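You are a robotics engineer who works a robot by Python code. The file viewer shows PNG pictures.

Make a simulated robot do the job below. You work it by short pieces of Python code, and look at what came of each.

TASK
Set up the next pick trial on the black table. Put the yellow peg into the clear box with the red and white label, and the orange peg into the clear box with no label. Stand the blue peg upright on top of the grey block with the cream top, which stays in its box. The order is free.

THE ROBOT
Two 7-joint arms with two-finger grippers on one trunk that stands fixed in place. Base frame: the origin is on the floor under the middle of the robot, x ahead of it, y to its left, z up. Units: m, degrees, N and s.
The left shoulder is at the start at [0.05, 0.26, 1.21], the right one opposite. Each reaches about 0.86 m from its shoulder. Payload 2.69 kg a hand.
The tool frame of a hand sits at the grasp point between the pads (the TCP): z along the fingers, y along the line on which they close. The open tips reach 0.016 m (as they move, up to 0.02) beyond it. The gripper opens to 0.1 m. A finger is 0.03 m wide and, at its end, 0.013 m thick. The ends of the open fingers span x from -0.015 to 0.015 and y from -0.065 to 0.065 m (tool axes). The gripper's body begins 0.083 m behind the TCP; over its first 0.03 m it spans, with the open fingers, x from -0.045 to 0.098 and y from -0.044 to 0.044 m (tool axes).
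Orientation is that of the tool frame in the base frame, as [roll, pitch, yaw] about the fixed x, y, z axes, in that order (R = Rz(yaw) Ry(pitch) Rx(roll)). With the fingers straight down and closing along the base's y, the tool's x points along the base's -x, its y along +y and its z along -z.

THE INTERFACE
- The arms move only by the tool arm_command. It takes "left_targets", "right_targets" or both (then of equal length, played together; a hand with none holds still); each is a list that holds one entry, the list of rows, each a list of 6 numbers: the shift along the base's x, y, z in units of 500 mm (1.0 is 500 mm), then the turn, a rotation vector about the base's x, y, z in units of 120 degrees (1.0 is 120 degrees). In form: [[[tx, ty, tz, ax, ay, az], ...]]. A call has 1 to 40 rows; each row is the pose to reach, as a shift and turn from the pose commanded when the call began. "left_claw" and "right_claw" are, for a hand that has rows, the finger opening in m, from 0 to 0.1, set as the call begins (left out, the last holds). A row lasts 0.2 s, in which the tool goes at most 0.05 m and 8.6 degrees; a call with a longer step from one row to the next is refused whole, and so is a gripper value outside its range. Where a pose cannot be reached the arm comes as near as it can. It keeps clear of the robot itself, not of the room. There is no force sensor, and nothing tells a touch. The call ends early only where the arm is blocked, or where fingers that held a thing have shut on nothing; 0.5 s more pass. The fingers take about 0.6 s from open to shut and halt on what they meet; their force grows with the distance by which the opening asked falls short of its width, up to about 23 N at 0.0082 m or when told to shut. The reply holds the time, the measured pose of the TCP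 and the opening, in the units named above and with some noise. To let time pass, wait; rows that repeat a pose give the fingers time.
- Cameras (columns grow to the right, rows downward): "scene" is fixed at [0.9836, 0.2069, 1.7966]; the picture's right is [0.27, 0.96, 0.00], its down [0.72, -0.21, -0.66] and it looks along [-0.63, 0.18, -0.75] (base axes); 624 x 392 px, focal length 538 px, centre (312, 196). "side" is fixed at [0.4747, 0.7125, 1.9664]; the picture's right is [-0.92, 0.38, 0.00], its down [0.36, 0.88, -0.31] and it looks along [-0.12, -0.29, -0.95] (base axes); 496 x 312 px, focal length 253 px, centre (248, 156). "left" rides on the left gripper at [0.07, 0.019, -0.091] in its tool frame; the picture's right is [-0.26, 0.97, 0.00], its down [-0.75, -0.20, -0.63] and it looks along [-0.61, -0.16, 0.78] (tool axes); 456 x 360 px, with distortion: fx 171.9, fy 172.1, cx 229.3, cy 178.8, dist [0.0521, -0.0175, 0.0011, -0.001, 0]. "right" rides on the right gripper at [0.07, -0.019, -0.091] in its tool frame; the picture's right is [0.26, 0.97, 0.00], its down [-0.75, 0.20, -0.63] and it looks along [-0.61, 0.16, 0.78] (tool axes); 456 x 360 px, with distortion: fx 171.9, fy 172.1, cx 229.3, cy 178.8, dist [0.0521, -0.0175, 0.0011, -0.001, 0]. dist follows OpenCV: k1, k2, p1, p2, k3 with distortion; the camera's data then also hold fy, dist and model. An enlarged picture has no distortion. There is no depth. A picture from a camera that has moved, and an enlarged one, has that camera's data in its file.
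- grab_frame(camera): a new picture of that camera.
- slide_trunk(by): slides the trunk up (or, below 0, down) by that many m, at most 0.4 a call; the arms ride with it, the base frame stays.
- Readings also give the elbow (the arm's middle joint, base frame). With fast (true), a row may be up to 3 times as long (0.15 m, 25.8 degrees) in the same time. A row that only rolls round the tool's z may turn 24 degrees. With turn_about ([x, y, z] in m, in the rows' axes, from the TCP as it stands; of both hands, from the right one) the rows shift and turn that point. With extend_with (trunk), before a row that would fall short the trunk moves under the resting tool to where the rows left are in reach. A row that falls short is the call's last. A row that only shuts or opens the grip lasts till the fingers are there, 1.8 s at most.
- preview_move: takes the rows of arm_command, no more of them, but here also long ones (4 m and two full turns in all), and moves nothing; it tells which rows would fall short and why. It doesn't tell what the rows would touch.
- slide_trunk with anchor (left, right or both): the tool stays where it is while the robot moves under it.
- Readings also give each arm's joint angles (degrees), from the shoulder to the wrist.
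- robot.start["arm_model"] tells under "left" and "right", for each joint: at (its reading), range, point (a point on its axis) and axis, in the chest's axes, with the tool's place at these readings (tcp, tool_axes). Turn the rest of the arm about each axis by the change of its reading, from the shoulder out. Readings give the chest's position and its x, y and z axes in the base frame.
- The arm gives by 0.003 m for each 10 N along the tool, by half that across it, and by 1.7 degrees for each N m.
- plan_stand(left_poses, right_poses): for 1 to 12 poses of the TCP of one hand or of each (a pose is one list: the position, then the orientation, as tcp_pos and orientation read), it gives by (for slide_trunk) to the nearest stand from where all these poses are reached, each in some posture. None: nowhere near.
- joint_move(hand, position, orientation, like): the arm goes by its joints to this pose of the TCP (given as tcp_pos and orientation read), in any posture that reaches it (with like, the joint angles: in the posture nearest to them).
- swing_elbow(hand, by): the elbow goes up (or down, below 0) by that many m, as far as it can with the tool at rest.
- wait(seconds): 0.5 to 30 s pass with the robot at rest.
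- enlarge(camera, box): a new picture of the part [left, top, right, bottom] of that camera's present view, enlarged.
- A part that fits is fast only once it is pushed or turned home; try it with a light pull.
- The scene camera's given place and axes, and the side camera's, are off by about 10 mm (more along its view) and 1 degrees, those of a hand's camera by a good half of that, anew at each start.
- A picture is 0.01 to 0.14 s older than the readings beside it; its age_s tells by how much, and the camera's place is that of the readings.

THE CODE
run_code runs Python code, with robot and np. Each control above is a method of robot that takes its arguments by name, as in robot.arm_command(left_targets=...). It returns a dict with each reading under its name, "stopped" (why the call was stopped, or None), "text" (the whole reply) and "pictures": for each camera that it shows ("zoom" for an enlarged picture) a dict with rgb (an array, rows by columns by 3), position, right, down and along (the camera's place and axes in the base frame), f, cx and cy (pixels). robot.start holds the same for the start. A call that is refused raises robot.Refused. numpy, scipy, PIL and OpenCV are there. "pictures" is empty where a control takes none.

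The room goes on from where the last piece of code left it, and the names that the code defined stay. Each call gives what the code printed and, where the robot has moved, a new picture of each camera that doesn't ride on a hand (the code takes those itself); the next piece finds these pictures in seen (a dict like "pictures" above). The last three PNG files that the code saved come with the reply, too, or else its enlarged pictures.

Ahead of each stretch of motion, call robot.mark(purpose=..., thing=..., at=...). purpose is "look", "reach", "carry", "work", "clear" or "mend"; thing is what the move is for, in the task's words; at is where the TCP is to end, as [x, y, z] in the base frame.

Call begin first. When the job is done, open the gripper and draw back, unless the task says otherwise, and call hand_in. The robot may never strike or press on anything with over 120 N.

Request:
begin()

```text
The code runs in /workdir/runs/start0.
clock: 0.0
left_tcp_pos: [0.2567, 0.3641, 1.258]
left_orientation: [180.0, 0.0, -180.0]
left_finger_gap: 0.1002
left_joint angles: [19.5, 117.2, 20.2, 123.6, -44.1, 105.3, -139.7]
left_elbow: [0.0143, 0.5491, 1.3632]
right_tcp_pos: [0.3069, 0.0126, 1.2496]
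right_orientation: [179.9, 0.0, -180.0]
right_finger_gap: 0.1
right_joint angles: [121.2, 10.2, -77.3, 100.3, -55.9, 100.4, -83.2]
right_elbow: [0.3273, -0.2983, 1.3829]
trunk travel left (down, up): [-0.268, 0.054]
chest position: [0.0005, 0.0005, 1.2109]
chest axes: [[1.0, 0.0, 0.0], [0.0, 1.0, 0.0], [0.0, 0.0, 1.0]]
at 0 s; pictures: scene, side
```

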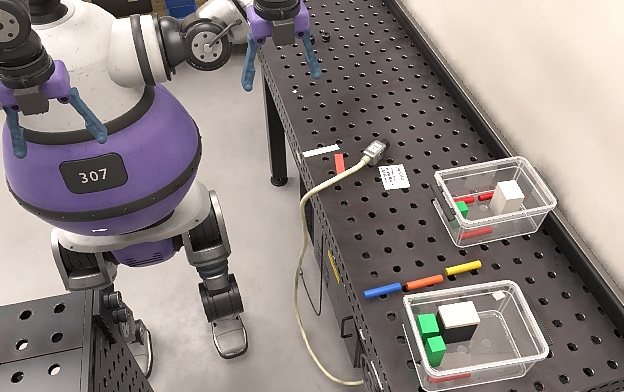

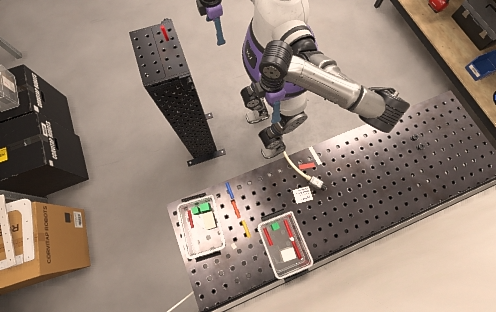

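```python
from PIL import Image
print(robot.start.keys())
print(robot.start['arm_model'])
z1=robot.enlarge(camera='scene',box=[350,240,570,392])
z2=robot.enlarge(camera='scene',box=[410,140,580,260])
z3=robot.enlarge(camera='side',box=[170,170,330,290])
for n,z in zip('abc',[z1,z2,z3]):
    p=z['pictures']['zoom']; print(z['text']); print({k:v for k,v in p.items() if k!='rgb'},p['rgb'].shape)
    Image.fromarray(p['rgb']).save(n+'.png')
```

```text
dict_keys(['stopped', 'text', 'clock', 'left_tcp_pos', 'left_orientation', 'left_finger_gap', 'left_joint angles', 'left_elbow', 'right_tcp_pos', 'right_orientation', 'right_finger_gap', 'right_joint angles', 'right_elbow', 'trunk travel left (down, up)', 'chest position', 'chest axes', 'pictures', 'arm_model'])
{'left': {'at': [19.53, 117.2, 20.24, 123.63, -44.09, 105.31, -139.66], 'range': [[-66.0, 170.0], [-23.0, 147.0], [-147.0, 147.0], [2.0, 144.0], [-164.0, 164.0], [-115.0, 115.0], [-172.0, 172.0]], 'point': [[0.05, 0.1914, 0.0], [0.05, 0.26, 0.0], [0.0349, 0.3481, 0.0427], [0.0152, 0.5503, 0.1542], [0.0966, 0.4995, 0.1951], [0.2566, 0.3636, 0.2526], [0.2566, 0.3637, 0.1976]], 'axis': [[0.0, -1.0, 0.0], [0.9425, 0.0, 0.3342], [0.1528, -0.8894, -0.4308], [0.6049, 0.4289, -0.6709], [-0.7353, 0.6242, -0.2639], [0.6471, 0.7624, 0.0004], [-0.0001, -0.0004, 1.0]], 'slides': [False, False, False, False, False, False, False], 'tcp': [0.2566, 0.3637, 0.0476], 'tool_axes': [[-1.0, -0.0002, -0.0001], [-0.0002, 1.0, 0.0004], [0.0001, 0.0004, -1.0]]}, 'right': {'at': [121.24, 10.23, -77.32, 100.28, -55.91, 100.43, -83.2], 'range': [[-66.0, 170.0], [-23.0, 147.0], [-147.0, 147.0], [2.0, 144.0], [-164.0, 164.0], [-115.0, 115.0], [-172.0, 172.0]], 'point': [[0.05, -0.1914, 0.0], [0.05, -0.26, 0.0], [0.1333, -0.2776, 0.0505], [0.3284, -0.2994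, 0.174], [0.3331, -0.1995, 0.2036], [0.3078, 0.013, 0.2432], [0.3078, 0.013, 0.1882]], 'axis': [[0.0, -1.0, 0.0], [0.5186, 0.0, -0.855], [0.8414, -0.1776, 0.5104], [-0.5393, -0.216, 0.8139], [-0.1164, 0.9764, 0.182], [-0.993, -0.1183, -0.0006], [0.0005, 0.001, -1.0]], 'slides': [False, False, False, False, False, False, False], 'tcp': [0.3079, 0.0132, 0.0382], 'tool_axes': [[-1.0, 0.0001, -0.0005], [0.0001, 1.0, 0.001], [0.0005, 0.001, -1.0]]}}
2.58 times; it has an f, cx and cy of its own
{'position': array([0.9836, 0.2069, 1.7966]), 'right': array([0.2727, 0.9621, 0.    ]), 'down': array([ 0.725 , -0.2055, -0.6573]), 'along': array([-0.6324,  0.1792, -0.7536]), 'f': 1388.8, 'cx': -69.7, 'cy': -113.5, 'age_s': 0.126} (392, 624, 3)
3.27 times; it has an f, cx and cy of its own
{'position': array([0.9836, 0.2069, 1.7966]), 'right': array([0.2727, 0.9621, 0.    ]), 'down': array([ 0.725 , -0.2055, -0.6573]), 'along': array([-0.6324,  0.1792, -0.7536]), 'f': 1759.1, 'cx': -285.8, 'cy': 182.9, 'age_s': 0.126} (392, 624, 3)
2.60 times; it has an f, cx and cy of its own
{'position': array([0.4747, 0.7125, 1.9664]), 'right': array([-0.9241,  0.3823,  0.    ]), 'down': array([ 0.3635,  0.8787, -0.3095]), 'along': array([-0.1183, -0.286 , -0.9509]), 'f': 657.1, 'cx': 242.8, 'cy': -36.4, 'age_s': 0.092} (312, 496, 3)
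at 0 s; pictures: a.png, b.png, c.png
```

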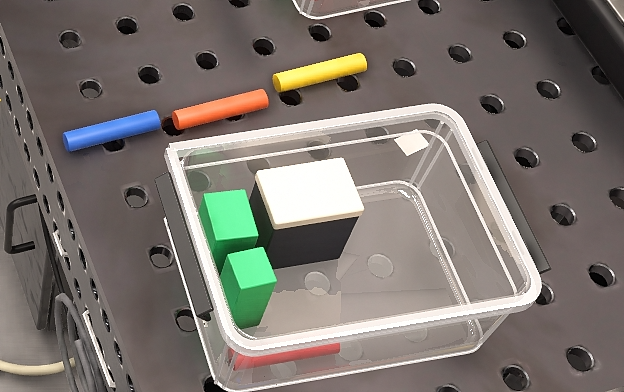

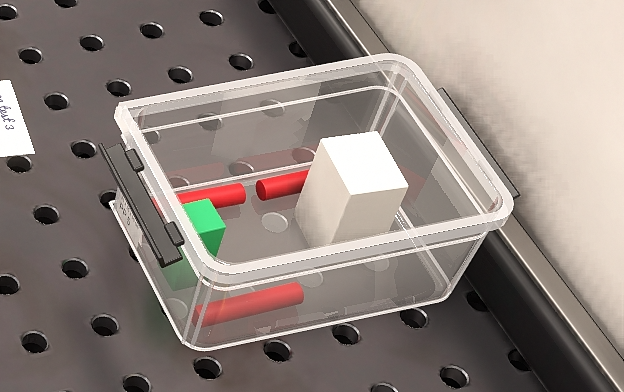

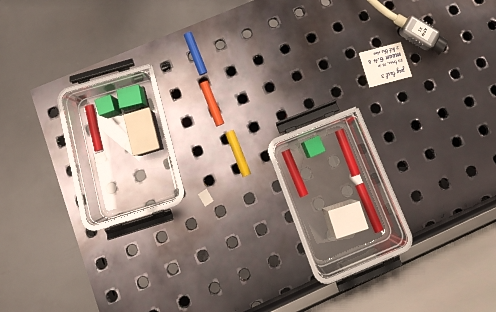

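```python
def zoom(cam,box,name):
    z=robot.enlarge(camera=cam,box=box)
    p=z['pictures']['zoom']
    im=Image.fromarray(p['rgb']); im=im.resize((im.width*2,im.height*2),Image.LANCZOS); im.save(name+'.png')
    print(name,{k:v for k,v in p.items() if k in('f','cx','cy')},p['rgb'].shape)
    return p
za=zoom('scene',[420,175,500,250],'a')
zb=zoom('scene',[385,285,470,392],'b')
zc=zoom('scene',[355,245,490,310],'c')
```

```text
a {'f': 2814.6, 'cx': -461.5, 'cy': 109.8} (392, 624, 3)
b {'f': 1972.8, 'cx': -111.1, 'cy': -326.1} (392, 624, 3)
c {'f': 2489.1, 'cx': -198.8, 'cy': -180.7} (392, 624, 3)
at 0 s; pictures: a.png, b.png, c.png
```

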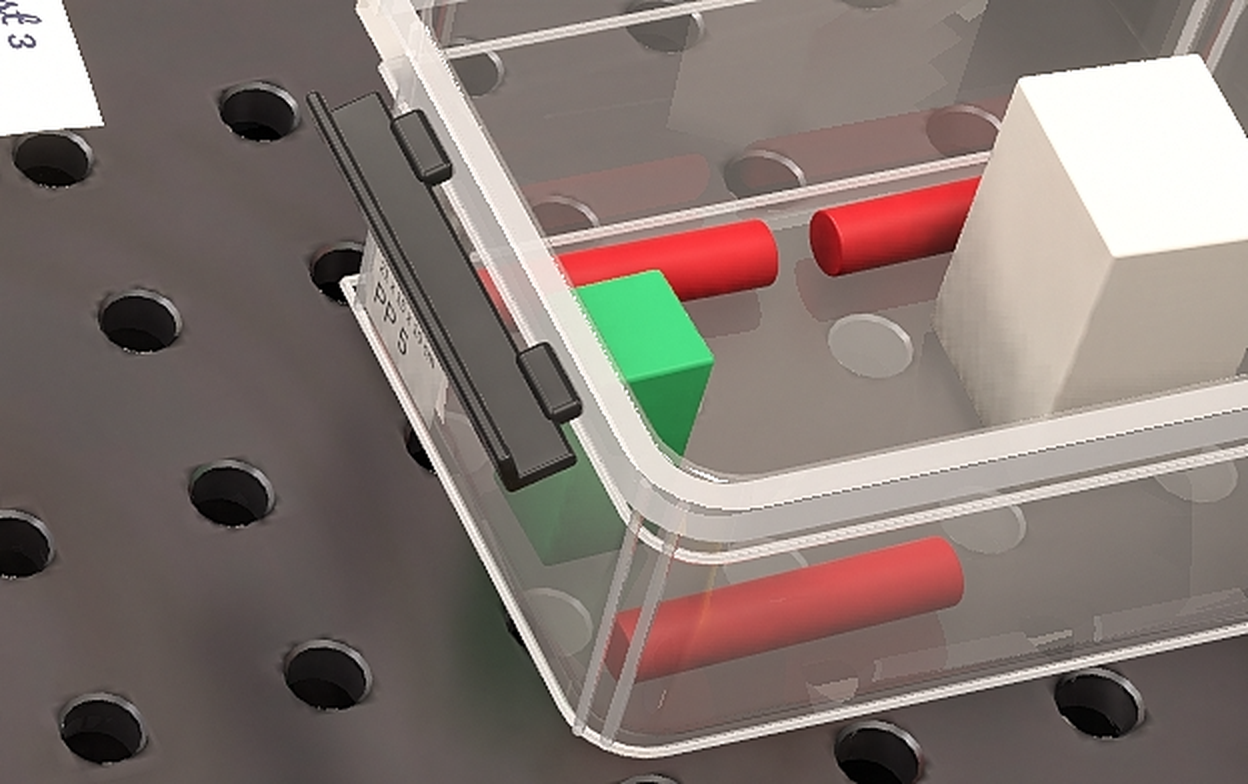

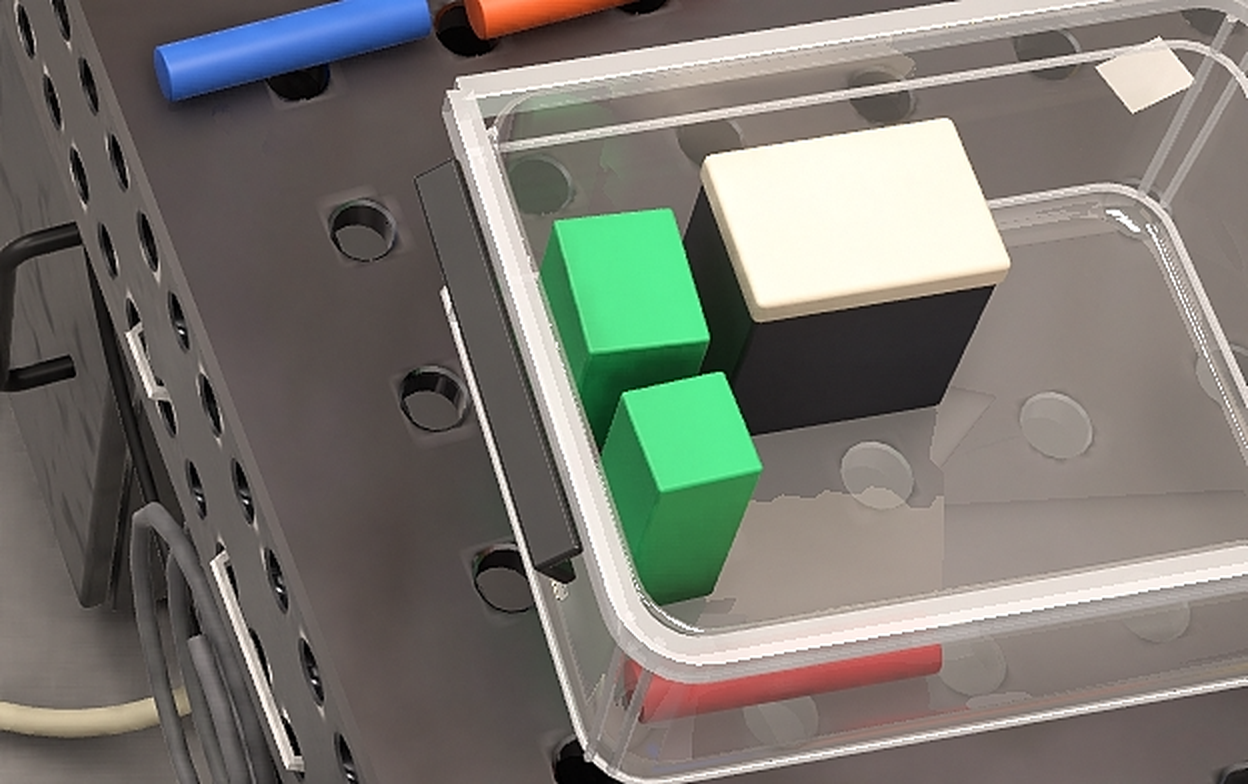

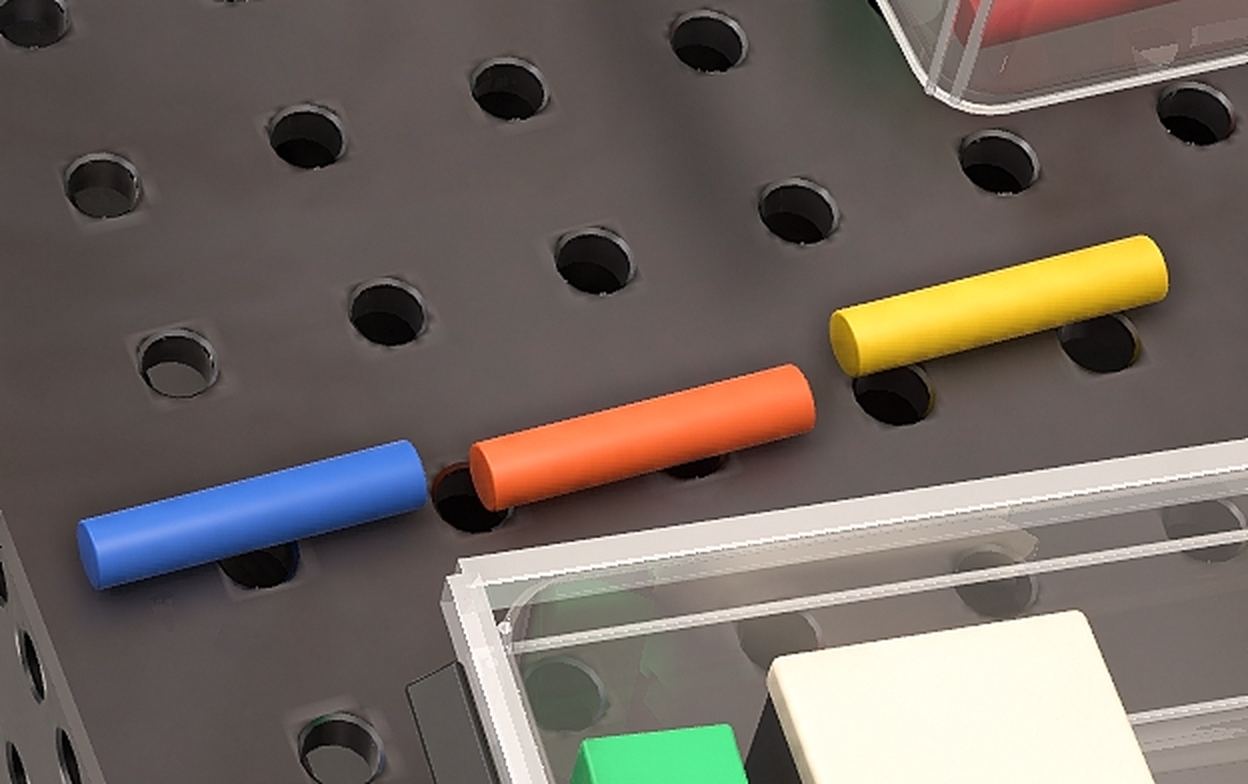

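```python
sa=zoom('side',[205,175,285,240],'a')
sb=zoom('side',[170,190,250,262],'b')
sc=zoom('side',[245,200,325,285],'c')
```

```text
a {'f': 1213.1, 'cx': 262.4, 'cy': -91.2} (312, 496, 3)
b {'f': 1095.2, 'cx': 412.7, 'cy': -147.3} (312, 496, 3)
c {'f': 927.7, 'cx': 112.2, 'cy': -161.5} (312, 496, 3)
at 0 s; pictures: a.png, b.png, c.png
```

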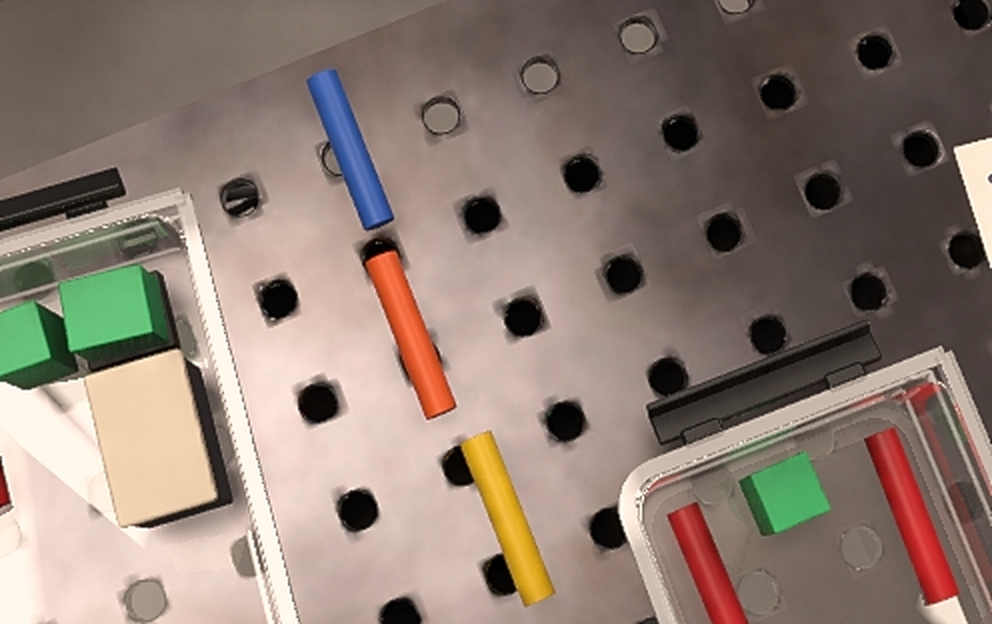

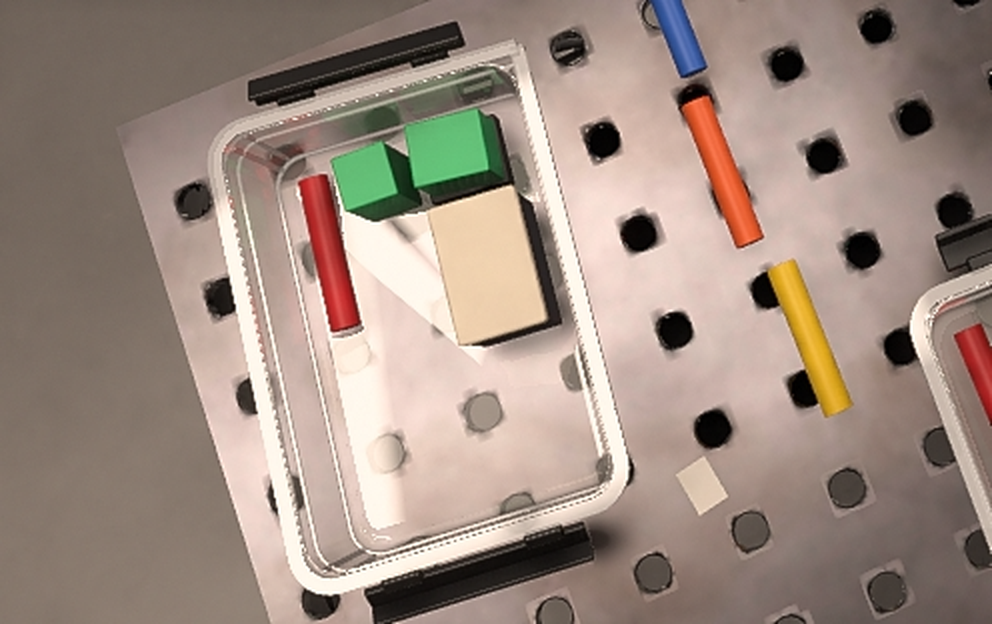

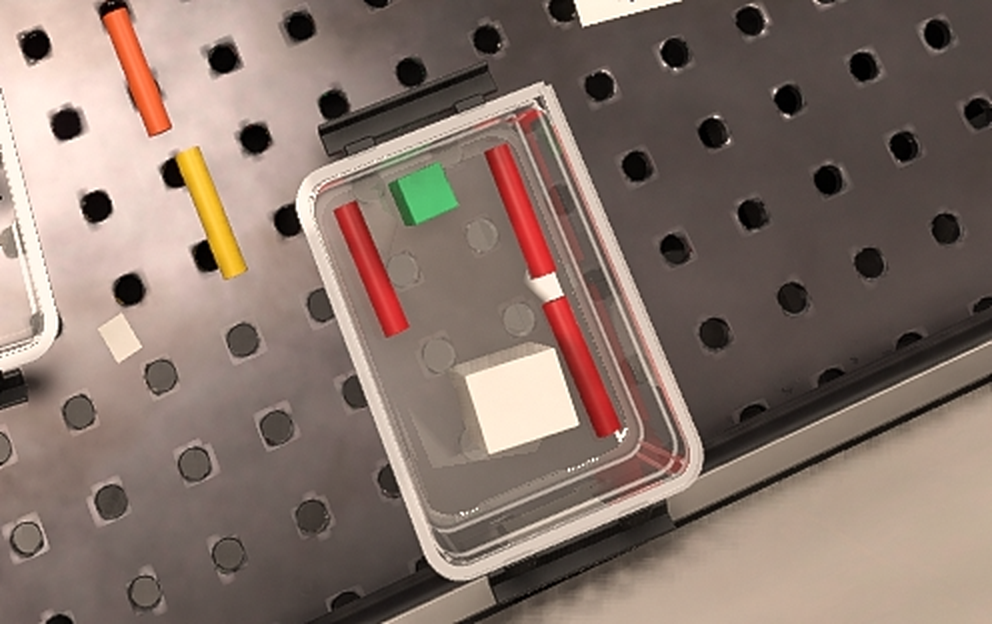

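```python
def grab(cam,name=None,s=2):
    p=robot.grab_frame(camera=cam)['pictures'][cam]
    if name:
        im=Image.fromarray(p['rgb']); im=im.resize((im.width*s,im.height*s),Image.LANCZOS); im.save(name+'.png')
    return p
L0=grab('left','a');R0=grab('right','b');S0=grab('side','c')
print({k:v for k,v in L0.items() if k!='rgb'})
```

```text
{'position': array([0.1879, 0.3825, 1.3491]), 'right': array([2.570e-01, 9.664e-01, 2.000e-04]), 'down': array([ 0.7507, -0.1997,  0.6298]), 'along': array([ 0.6087, -0.1618, -0.7768]), 'f': 171.9, 'cx': 229.3, 'cy': 178.8, 'fy': 172.1, 'dist': array([ 0.0521, -0.0175,  0.0011, -0.001 ,  0.    ]), 'model': 'radial', 'age_s': 0.049}
at 0 s; pictures: a.png, b.png, c.png
```

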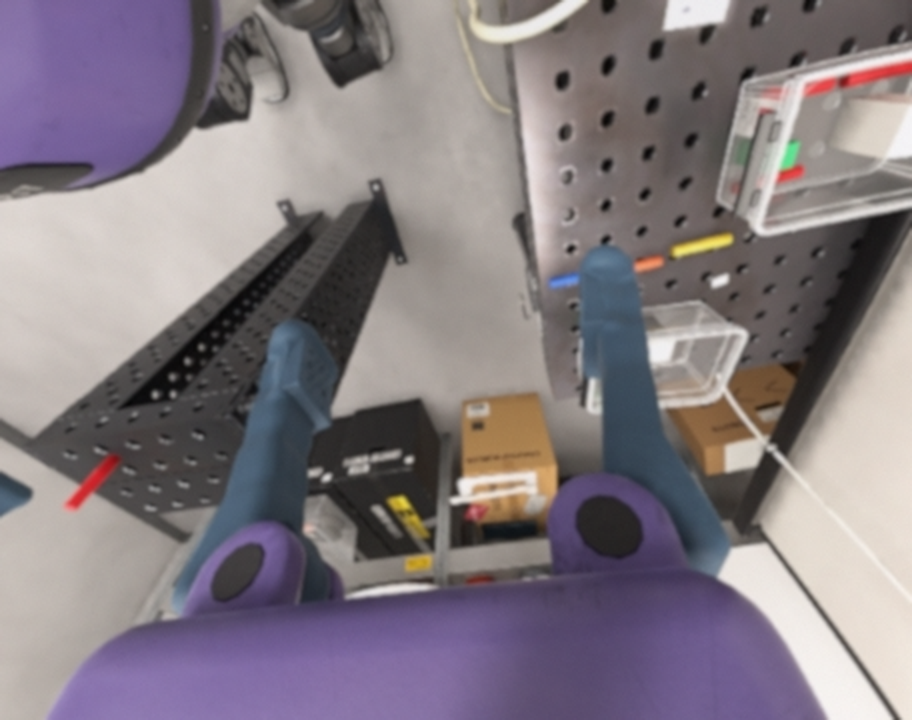

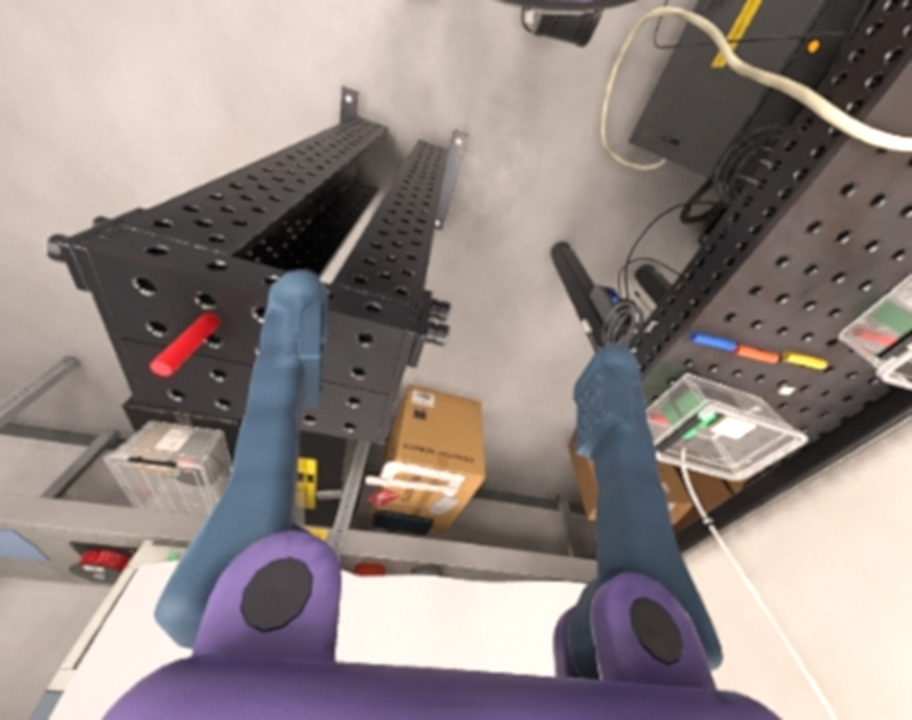

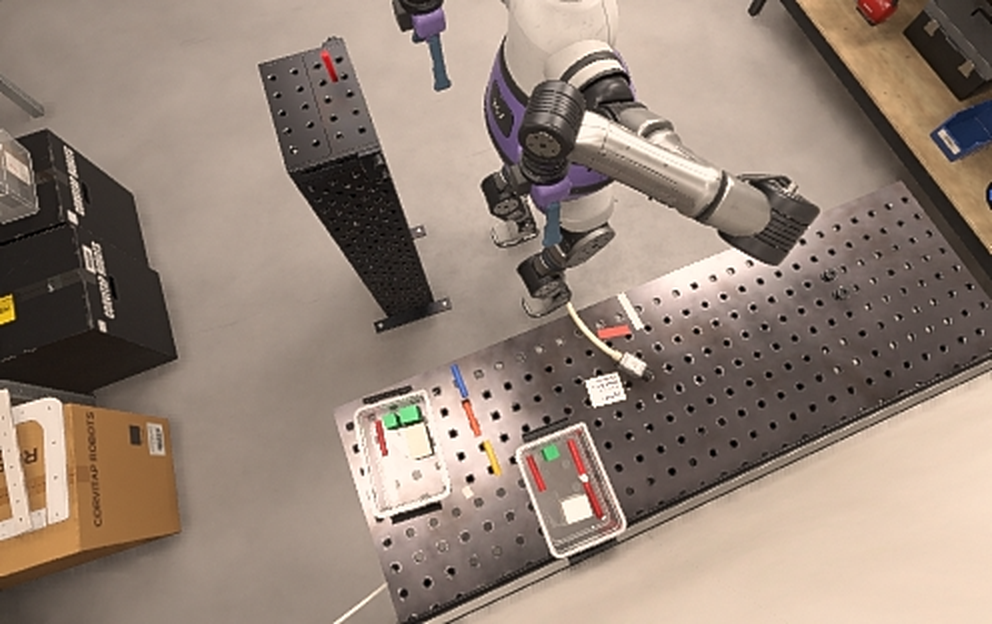

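```python
import cv2
def ray(p,uv,s=1):
    u=(uv[0]+0.5)/s-0.5; v=(uv[1]+0.5)/s-0.5
    if 'dist' in p:
        K=np.array([[p['f'],0,p['cx']],[0,p['fy'],p['cy']],[0,0,1]])
        x,y=cv2.undistortPoints(np.array([[[u,v]]],float),K,np.array(p['dist']))[0,0]
    else:
        x=(u-p['cx'])/p['f'];y=(v-p['cy'])/p['f']
    d=x*np.array(p['right'])+y*np.array(p['down'])+np.array(p['along'])
    return np.array(p['position']),d/np.linalg.norm(d)
def tri(*rays):
    A=np.zeros((3,3));b=np.zeros(3)
    for o,d in rays:
        M=np.eye(3)-np.outer(d,d);A+=M;b+=M@o
    X=np.linalg.solve(A,b)
    return X,[round(float(np.linalg.norm(np.cross(X-o,d))),4) for o,d in rays]
def onz(r,z):
    o,d=r;return o+d*(z-o[2])/d[2]
def proj(p,X):
    X=np.atleast_2d(X)-p['position']
    c=np.stack([X@p['right'],X@p['down'],X@p['along']],1)
    if 'dist' in p:
        K=np.array([[p['f'],0,p['cx']],[0,p['fy'],p['cy']],[0,0,1]])
        return cv2.projectPoints(c,np.zeros(3),np.zeros(3),K,np.array(p['dist']))[0][:,0]
    return np.stack([c[:,0]/c[:,2]*p['f']+p['cx'],c[:,1]/c[:,2]*p['f']+p['cy']],1)
np.set_printoptions(precision=4,suppress=True)
pts={'blue0':((zc,(91,555)),(sa,(322,73))),'blue1':((zc,(415,474)),(sa,(378,225))),
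'or0':((zc,(485,477)),(sa,(381,254))),'or1':((zc,(802,398)),(sa,(441,413))),
'ye0':((zc,(845,343)),(sa,(477,437))),'ye1':((zc,(1155,268)),(sa,(540,600))),
'blkA':((zb,(703,157)),(sb,(514,185))),'blkB':((zb,(950,117)),(sb,(549,322))),'blkC':((zb,(1011,266)),(sb,(461,346))),'blkD':((zb,(757,308)),(sb,(428,207))),
'h1':((zc,(177,363)),(sa,(441,115))),'h2':((zc,(388,312)),(sa,(482,214))),'h3':((zc,(595,261)),(sa,(523,316))),'h4':((zc,(798,211)),(sa,(565,421))),'h5':((zc,(103,186)),(sa,(540,75))),'h6':((zc,(708,41)),(sa,(667,377)))}
for k,v in pts.items():
    print(k,*tri(*[ray(p,uv,2) for p,uv in v]))
la=zoom('left',[340,20,456,130],'a')
ra=zoom('right',[400,125,456,200],'b')
rb=zoom('right',[315,160,420,245],'c')
```

```text
blue0 [0.4732 0.4592 0.8549] [0.0023, 0.0023]
blue1 [0.4744 0.5344 0.8556] [0.0016, 0.0016]
or0 [0.4787 0.548  0.856 ] [0.0027, 0.0027]
or1 [0.4795 0.6235 0.8561] [0.0023, 0.0023]
ye0 [0.4685 0.6392 0.8555] [0.0022, 0.0022]
ye1 [0.4696 0.714  0.8568] [0.0028, 0.0028]
blkA [0.5705 0.5618 0.9247] [0.0013, 0.0013]
blkB [0.5769 0.6261 0.9246] [0.0015, 0.0015]
blkC [0.6181 0.621  0.9247] [0.002, 0.002]
blkD [0.6115 0.5565 0.9248] [0.0021, 0.0021]
h1 [0.4286 0.4967 0.8475] [0.0016, 0.0016]
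h2 [0.4286 0.547  0.8477] [0.002, 0.002]
h3 [0.429  0.5972 0.8485] [0.0021, 0.0021]
h4 [0.4293 0.6473 0.849 ] [0.0021, 0.0021]
h5 [0.3786 0.4969 0.8476] [0.0016, 0.0016]
h6 [0.3794 0.6471 0.8497] [0.0021, 0.0021]
a {'f': 565.8, 'cx': -295.7, 'cy': 515.7} (360, 456, 3)
b {'f': 851.5, 'cx': -675.3, 'cy': 258.8} (360, 456, 3)
c {'f': 739.4, 'cx': -350.3, 'cy': 80.1} (360, 456, 3)
at 0 s; pictures: a.png, b.png, c.png
```

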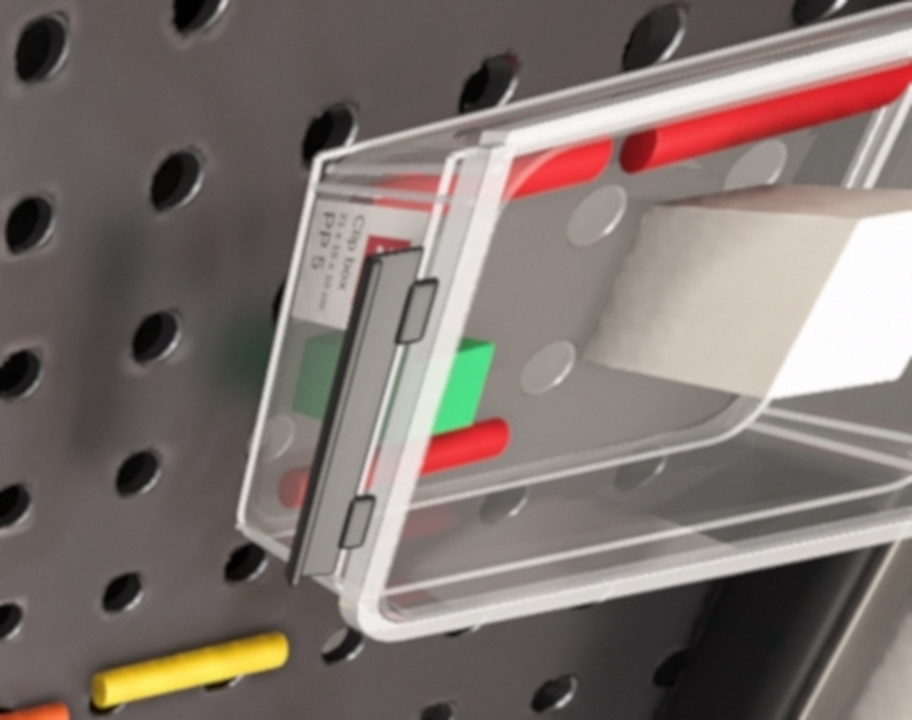

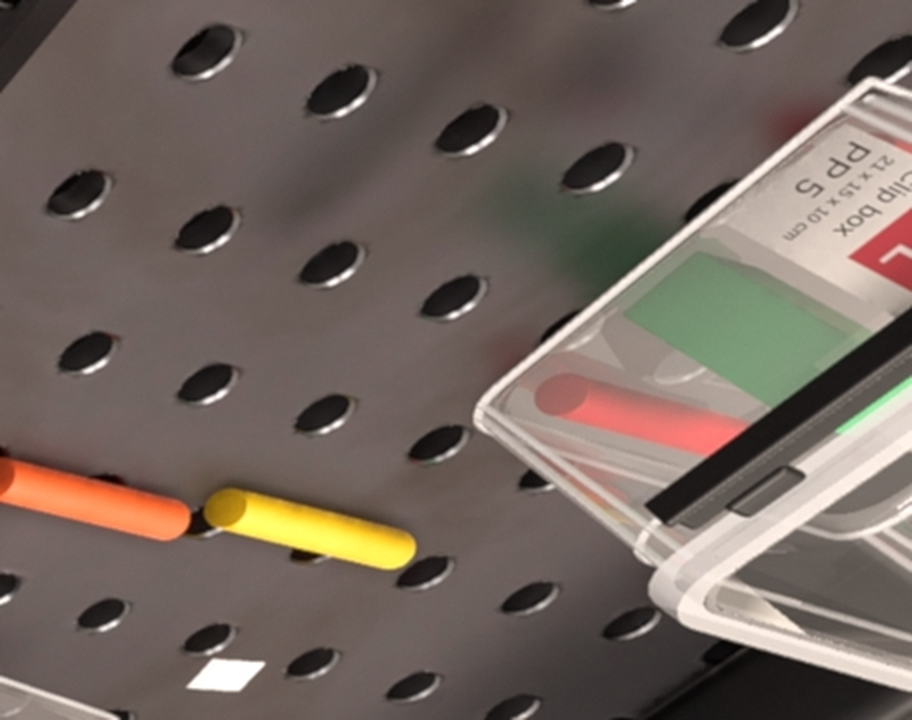

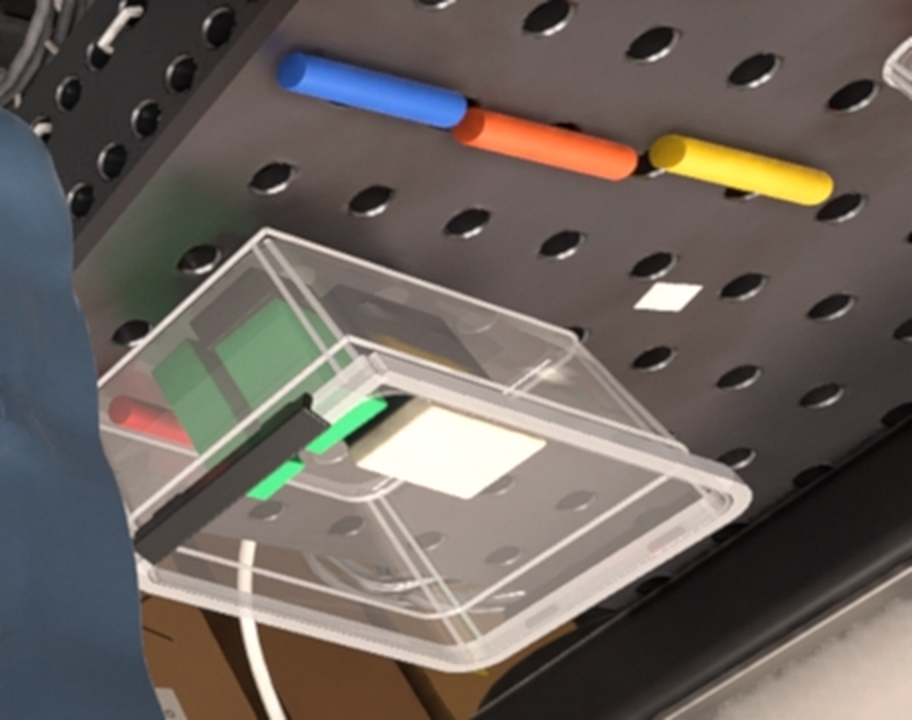

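```python
fa=zoom('scene',[225,0,345,100],'a')
fb=zoom('side',[190,0,250,52],'b')
fc=zoom('scene',[0,50,130,165],'c')
```

```text
a {'f': 2110.9, 'cx': 417.8, 'cy': 768.3} (392, 624, 3)
b {'f': 1516.4, 'cx': 416.0, 'cy': 936.0} (312, 496, 3)
c {'f': 1835.6, 'cx': 1063.5, 'cy': 497.7} (392, 624, 3)
at 0 s; pictures: a.png, b.png, c.png
```

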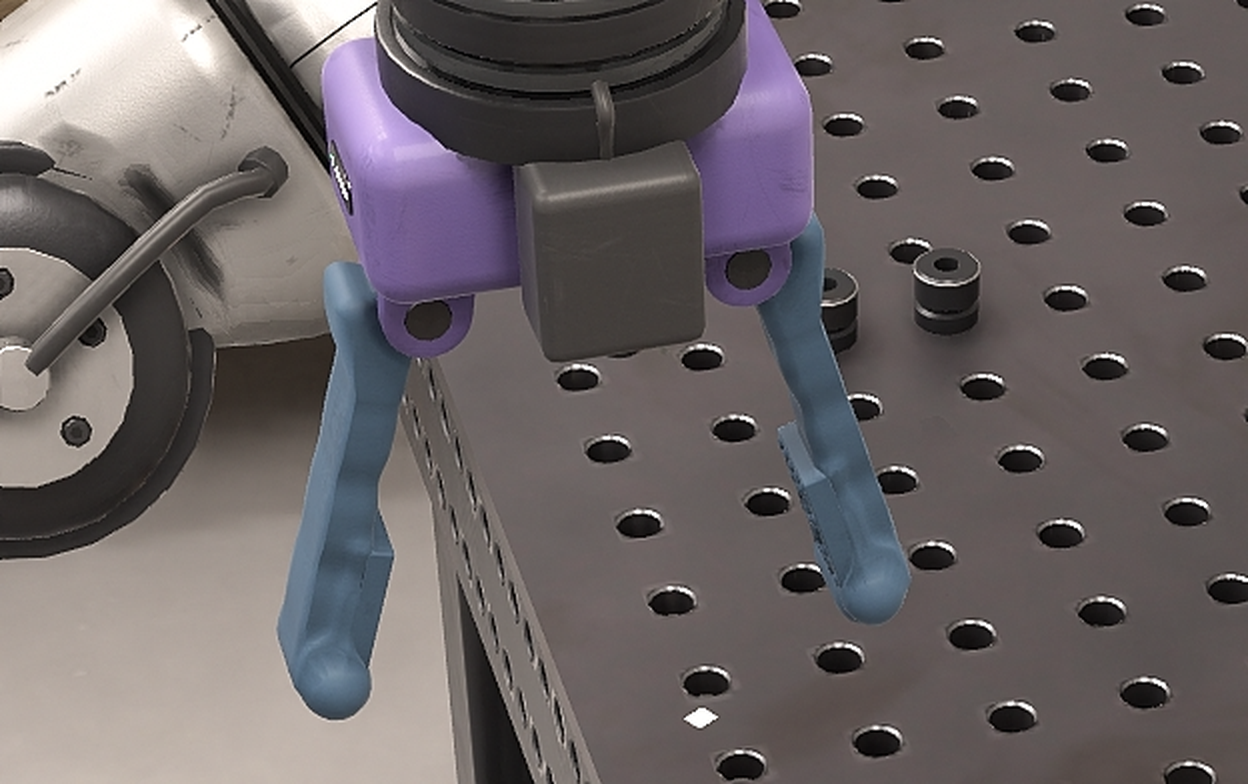

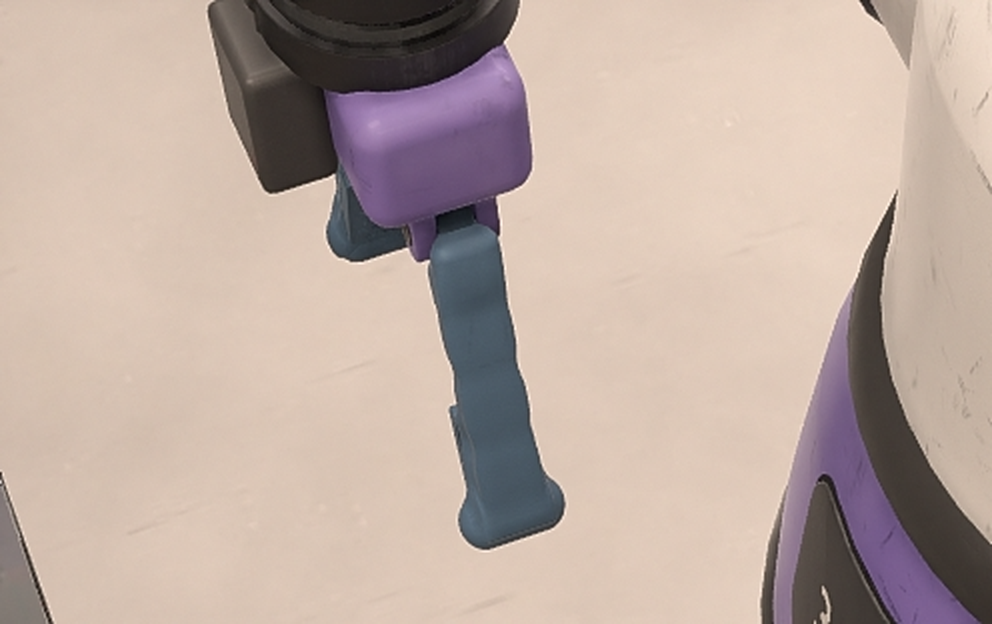

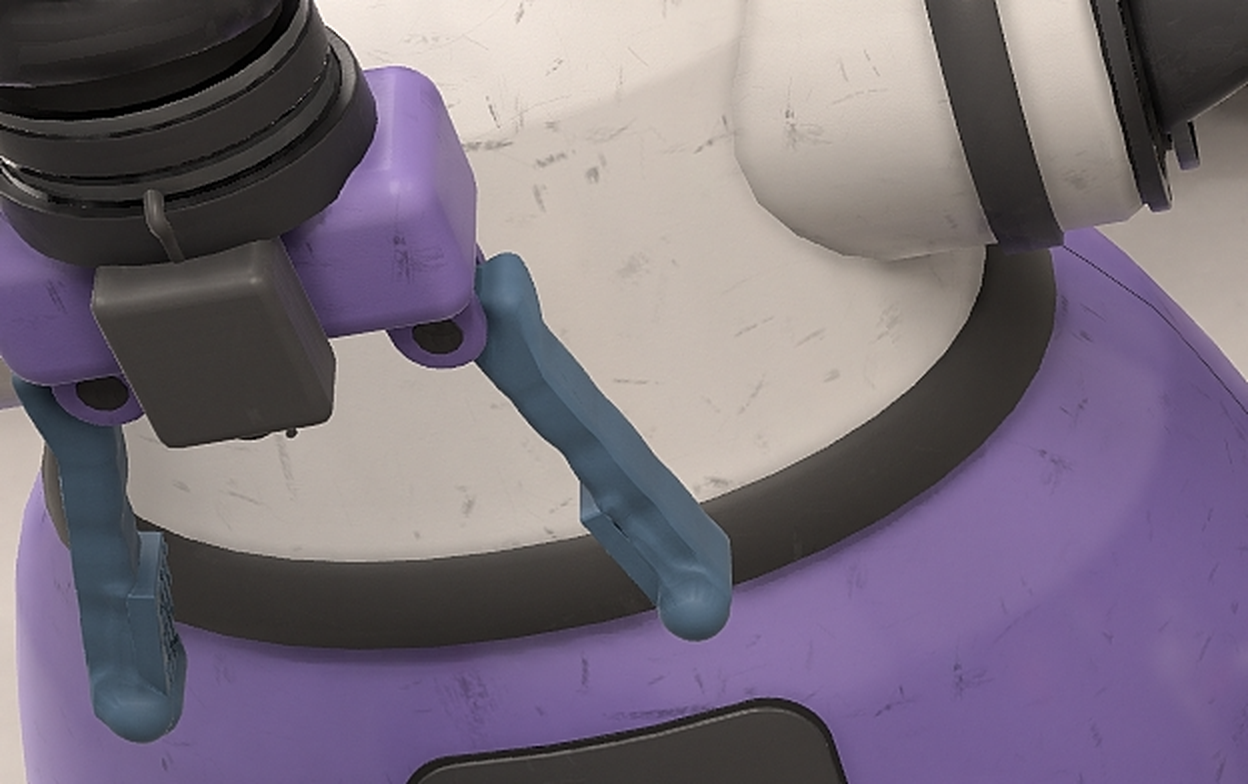

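```python
from scipy.spatial.transform import Rotation as Rot
from scipy.optimize import least_squares
from scipy import ndimage as ndi
def zz(cam,box):
    p=robot.enlarge(camera=cam,box=[int(b) for b in box])['pictures']['zoom']; p['cam']=cam; return p
def rect(p,z,xr,yr,res=0.0005):
    xs=np.arange(xr[0],xr[1],res);ys=np.arange(yr[0],yr[1],res)
    X,Y=np.meshgrid(xs,ys,indexing='ij')
    P=np.stack([X.ravel(),Y.ravel(),np.full(X.size,z)],1)
    uv=proj(p,P).reshape(X.shape+(2,)).astype(np.float32)
    return cv2.remap(p['rgb'],uv[...,0],uv[...,1],cv2.INTER_CUBIC)
T={}
T['scene']=[zz('scene',b) for b in ([320,190,460,278],[340,240,480,328],[460,230,600,318],[280,70,420,158],[380,90,520,178],[490,304,624,392])]
T['side']=[zz('side',b) for b in ([205,170,295,227],[190,230,280,287],[290,170,380,227],[330,130,420,187])]
T['left']=[zz('left',b) for b in ([255,0,375,95],[255,60,375,155],[330,110,450,205])]
T['right']=[zz('right',b) for b in ([350,80,456,165],[330,140,440,227])]
ims=[]
for c in T:
    acc=None
    for p in T[c]:
        r=rect(p,0.848,(0.1,0.72),(0.42,0.92),0.001)
        acc=r if acc is None else np.where(r.sum(2,keepdims=True)>0,r,acc)
    ims.append(acc)
Image.fromarray(np.hstack(ims[:2])).save('a.png');Image.fromarray(np.hstack(ims[2:])).save('b.png')
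```

```text
at 0 s; pictures: a.png, b.png
```

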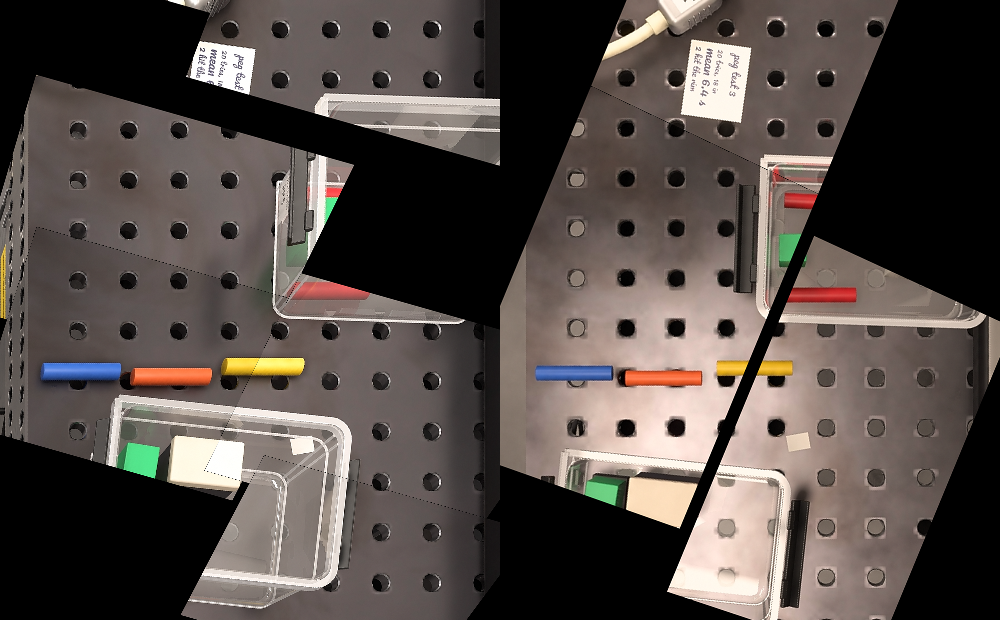

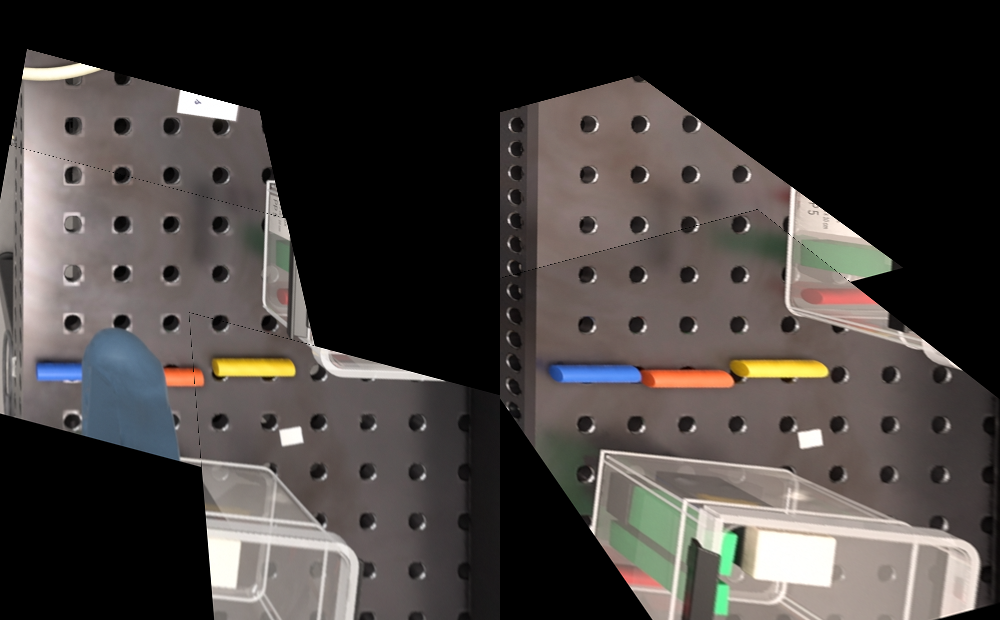

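```python
fd=zoom('side',[245,80,305,132],'a')
fe=zoom('left',[70,140,210,320],'b')
ff=zoom('left',[250,110,390,290],'c')
```

```text
a {'f': 1516.4, 'cx': 86.0, 'cy': 456.0} (312, 496, 3)
b {'f': 352.0, 'cx': 404.7, 'cy': 79.1} (360, 456, 3)
c {'f': 349.1, 'cx': 48.6, 'cy': 138.5} (360, 456, 3)
at 0 s; pictures: a.png, b.png, c.png
```

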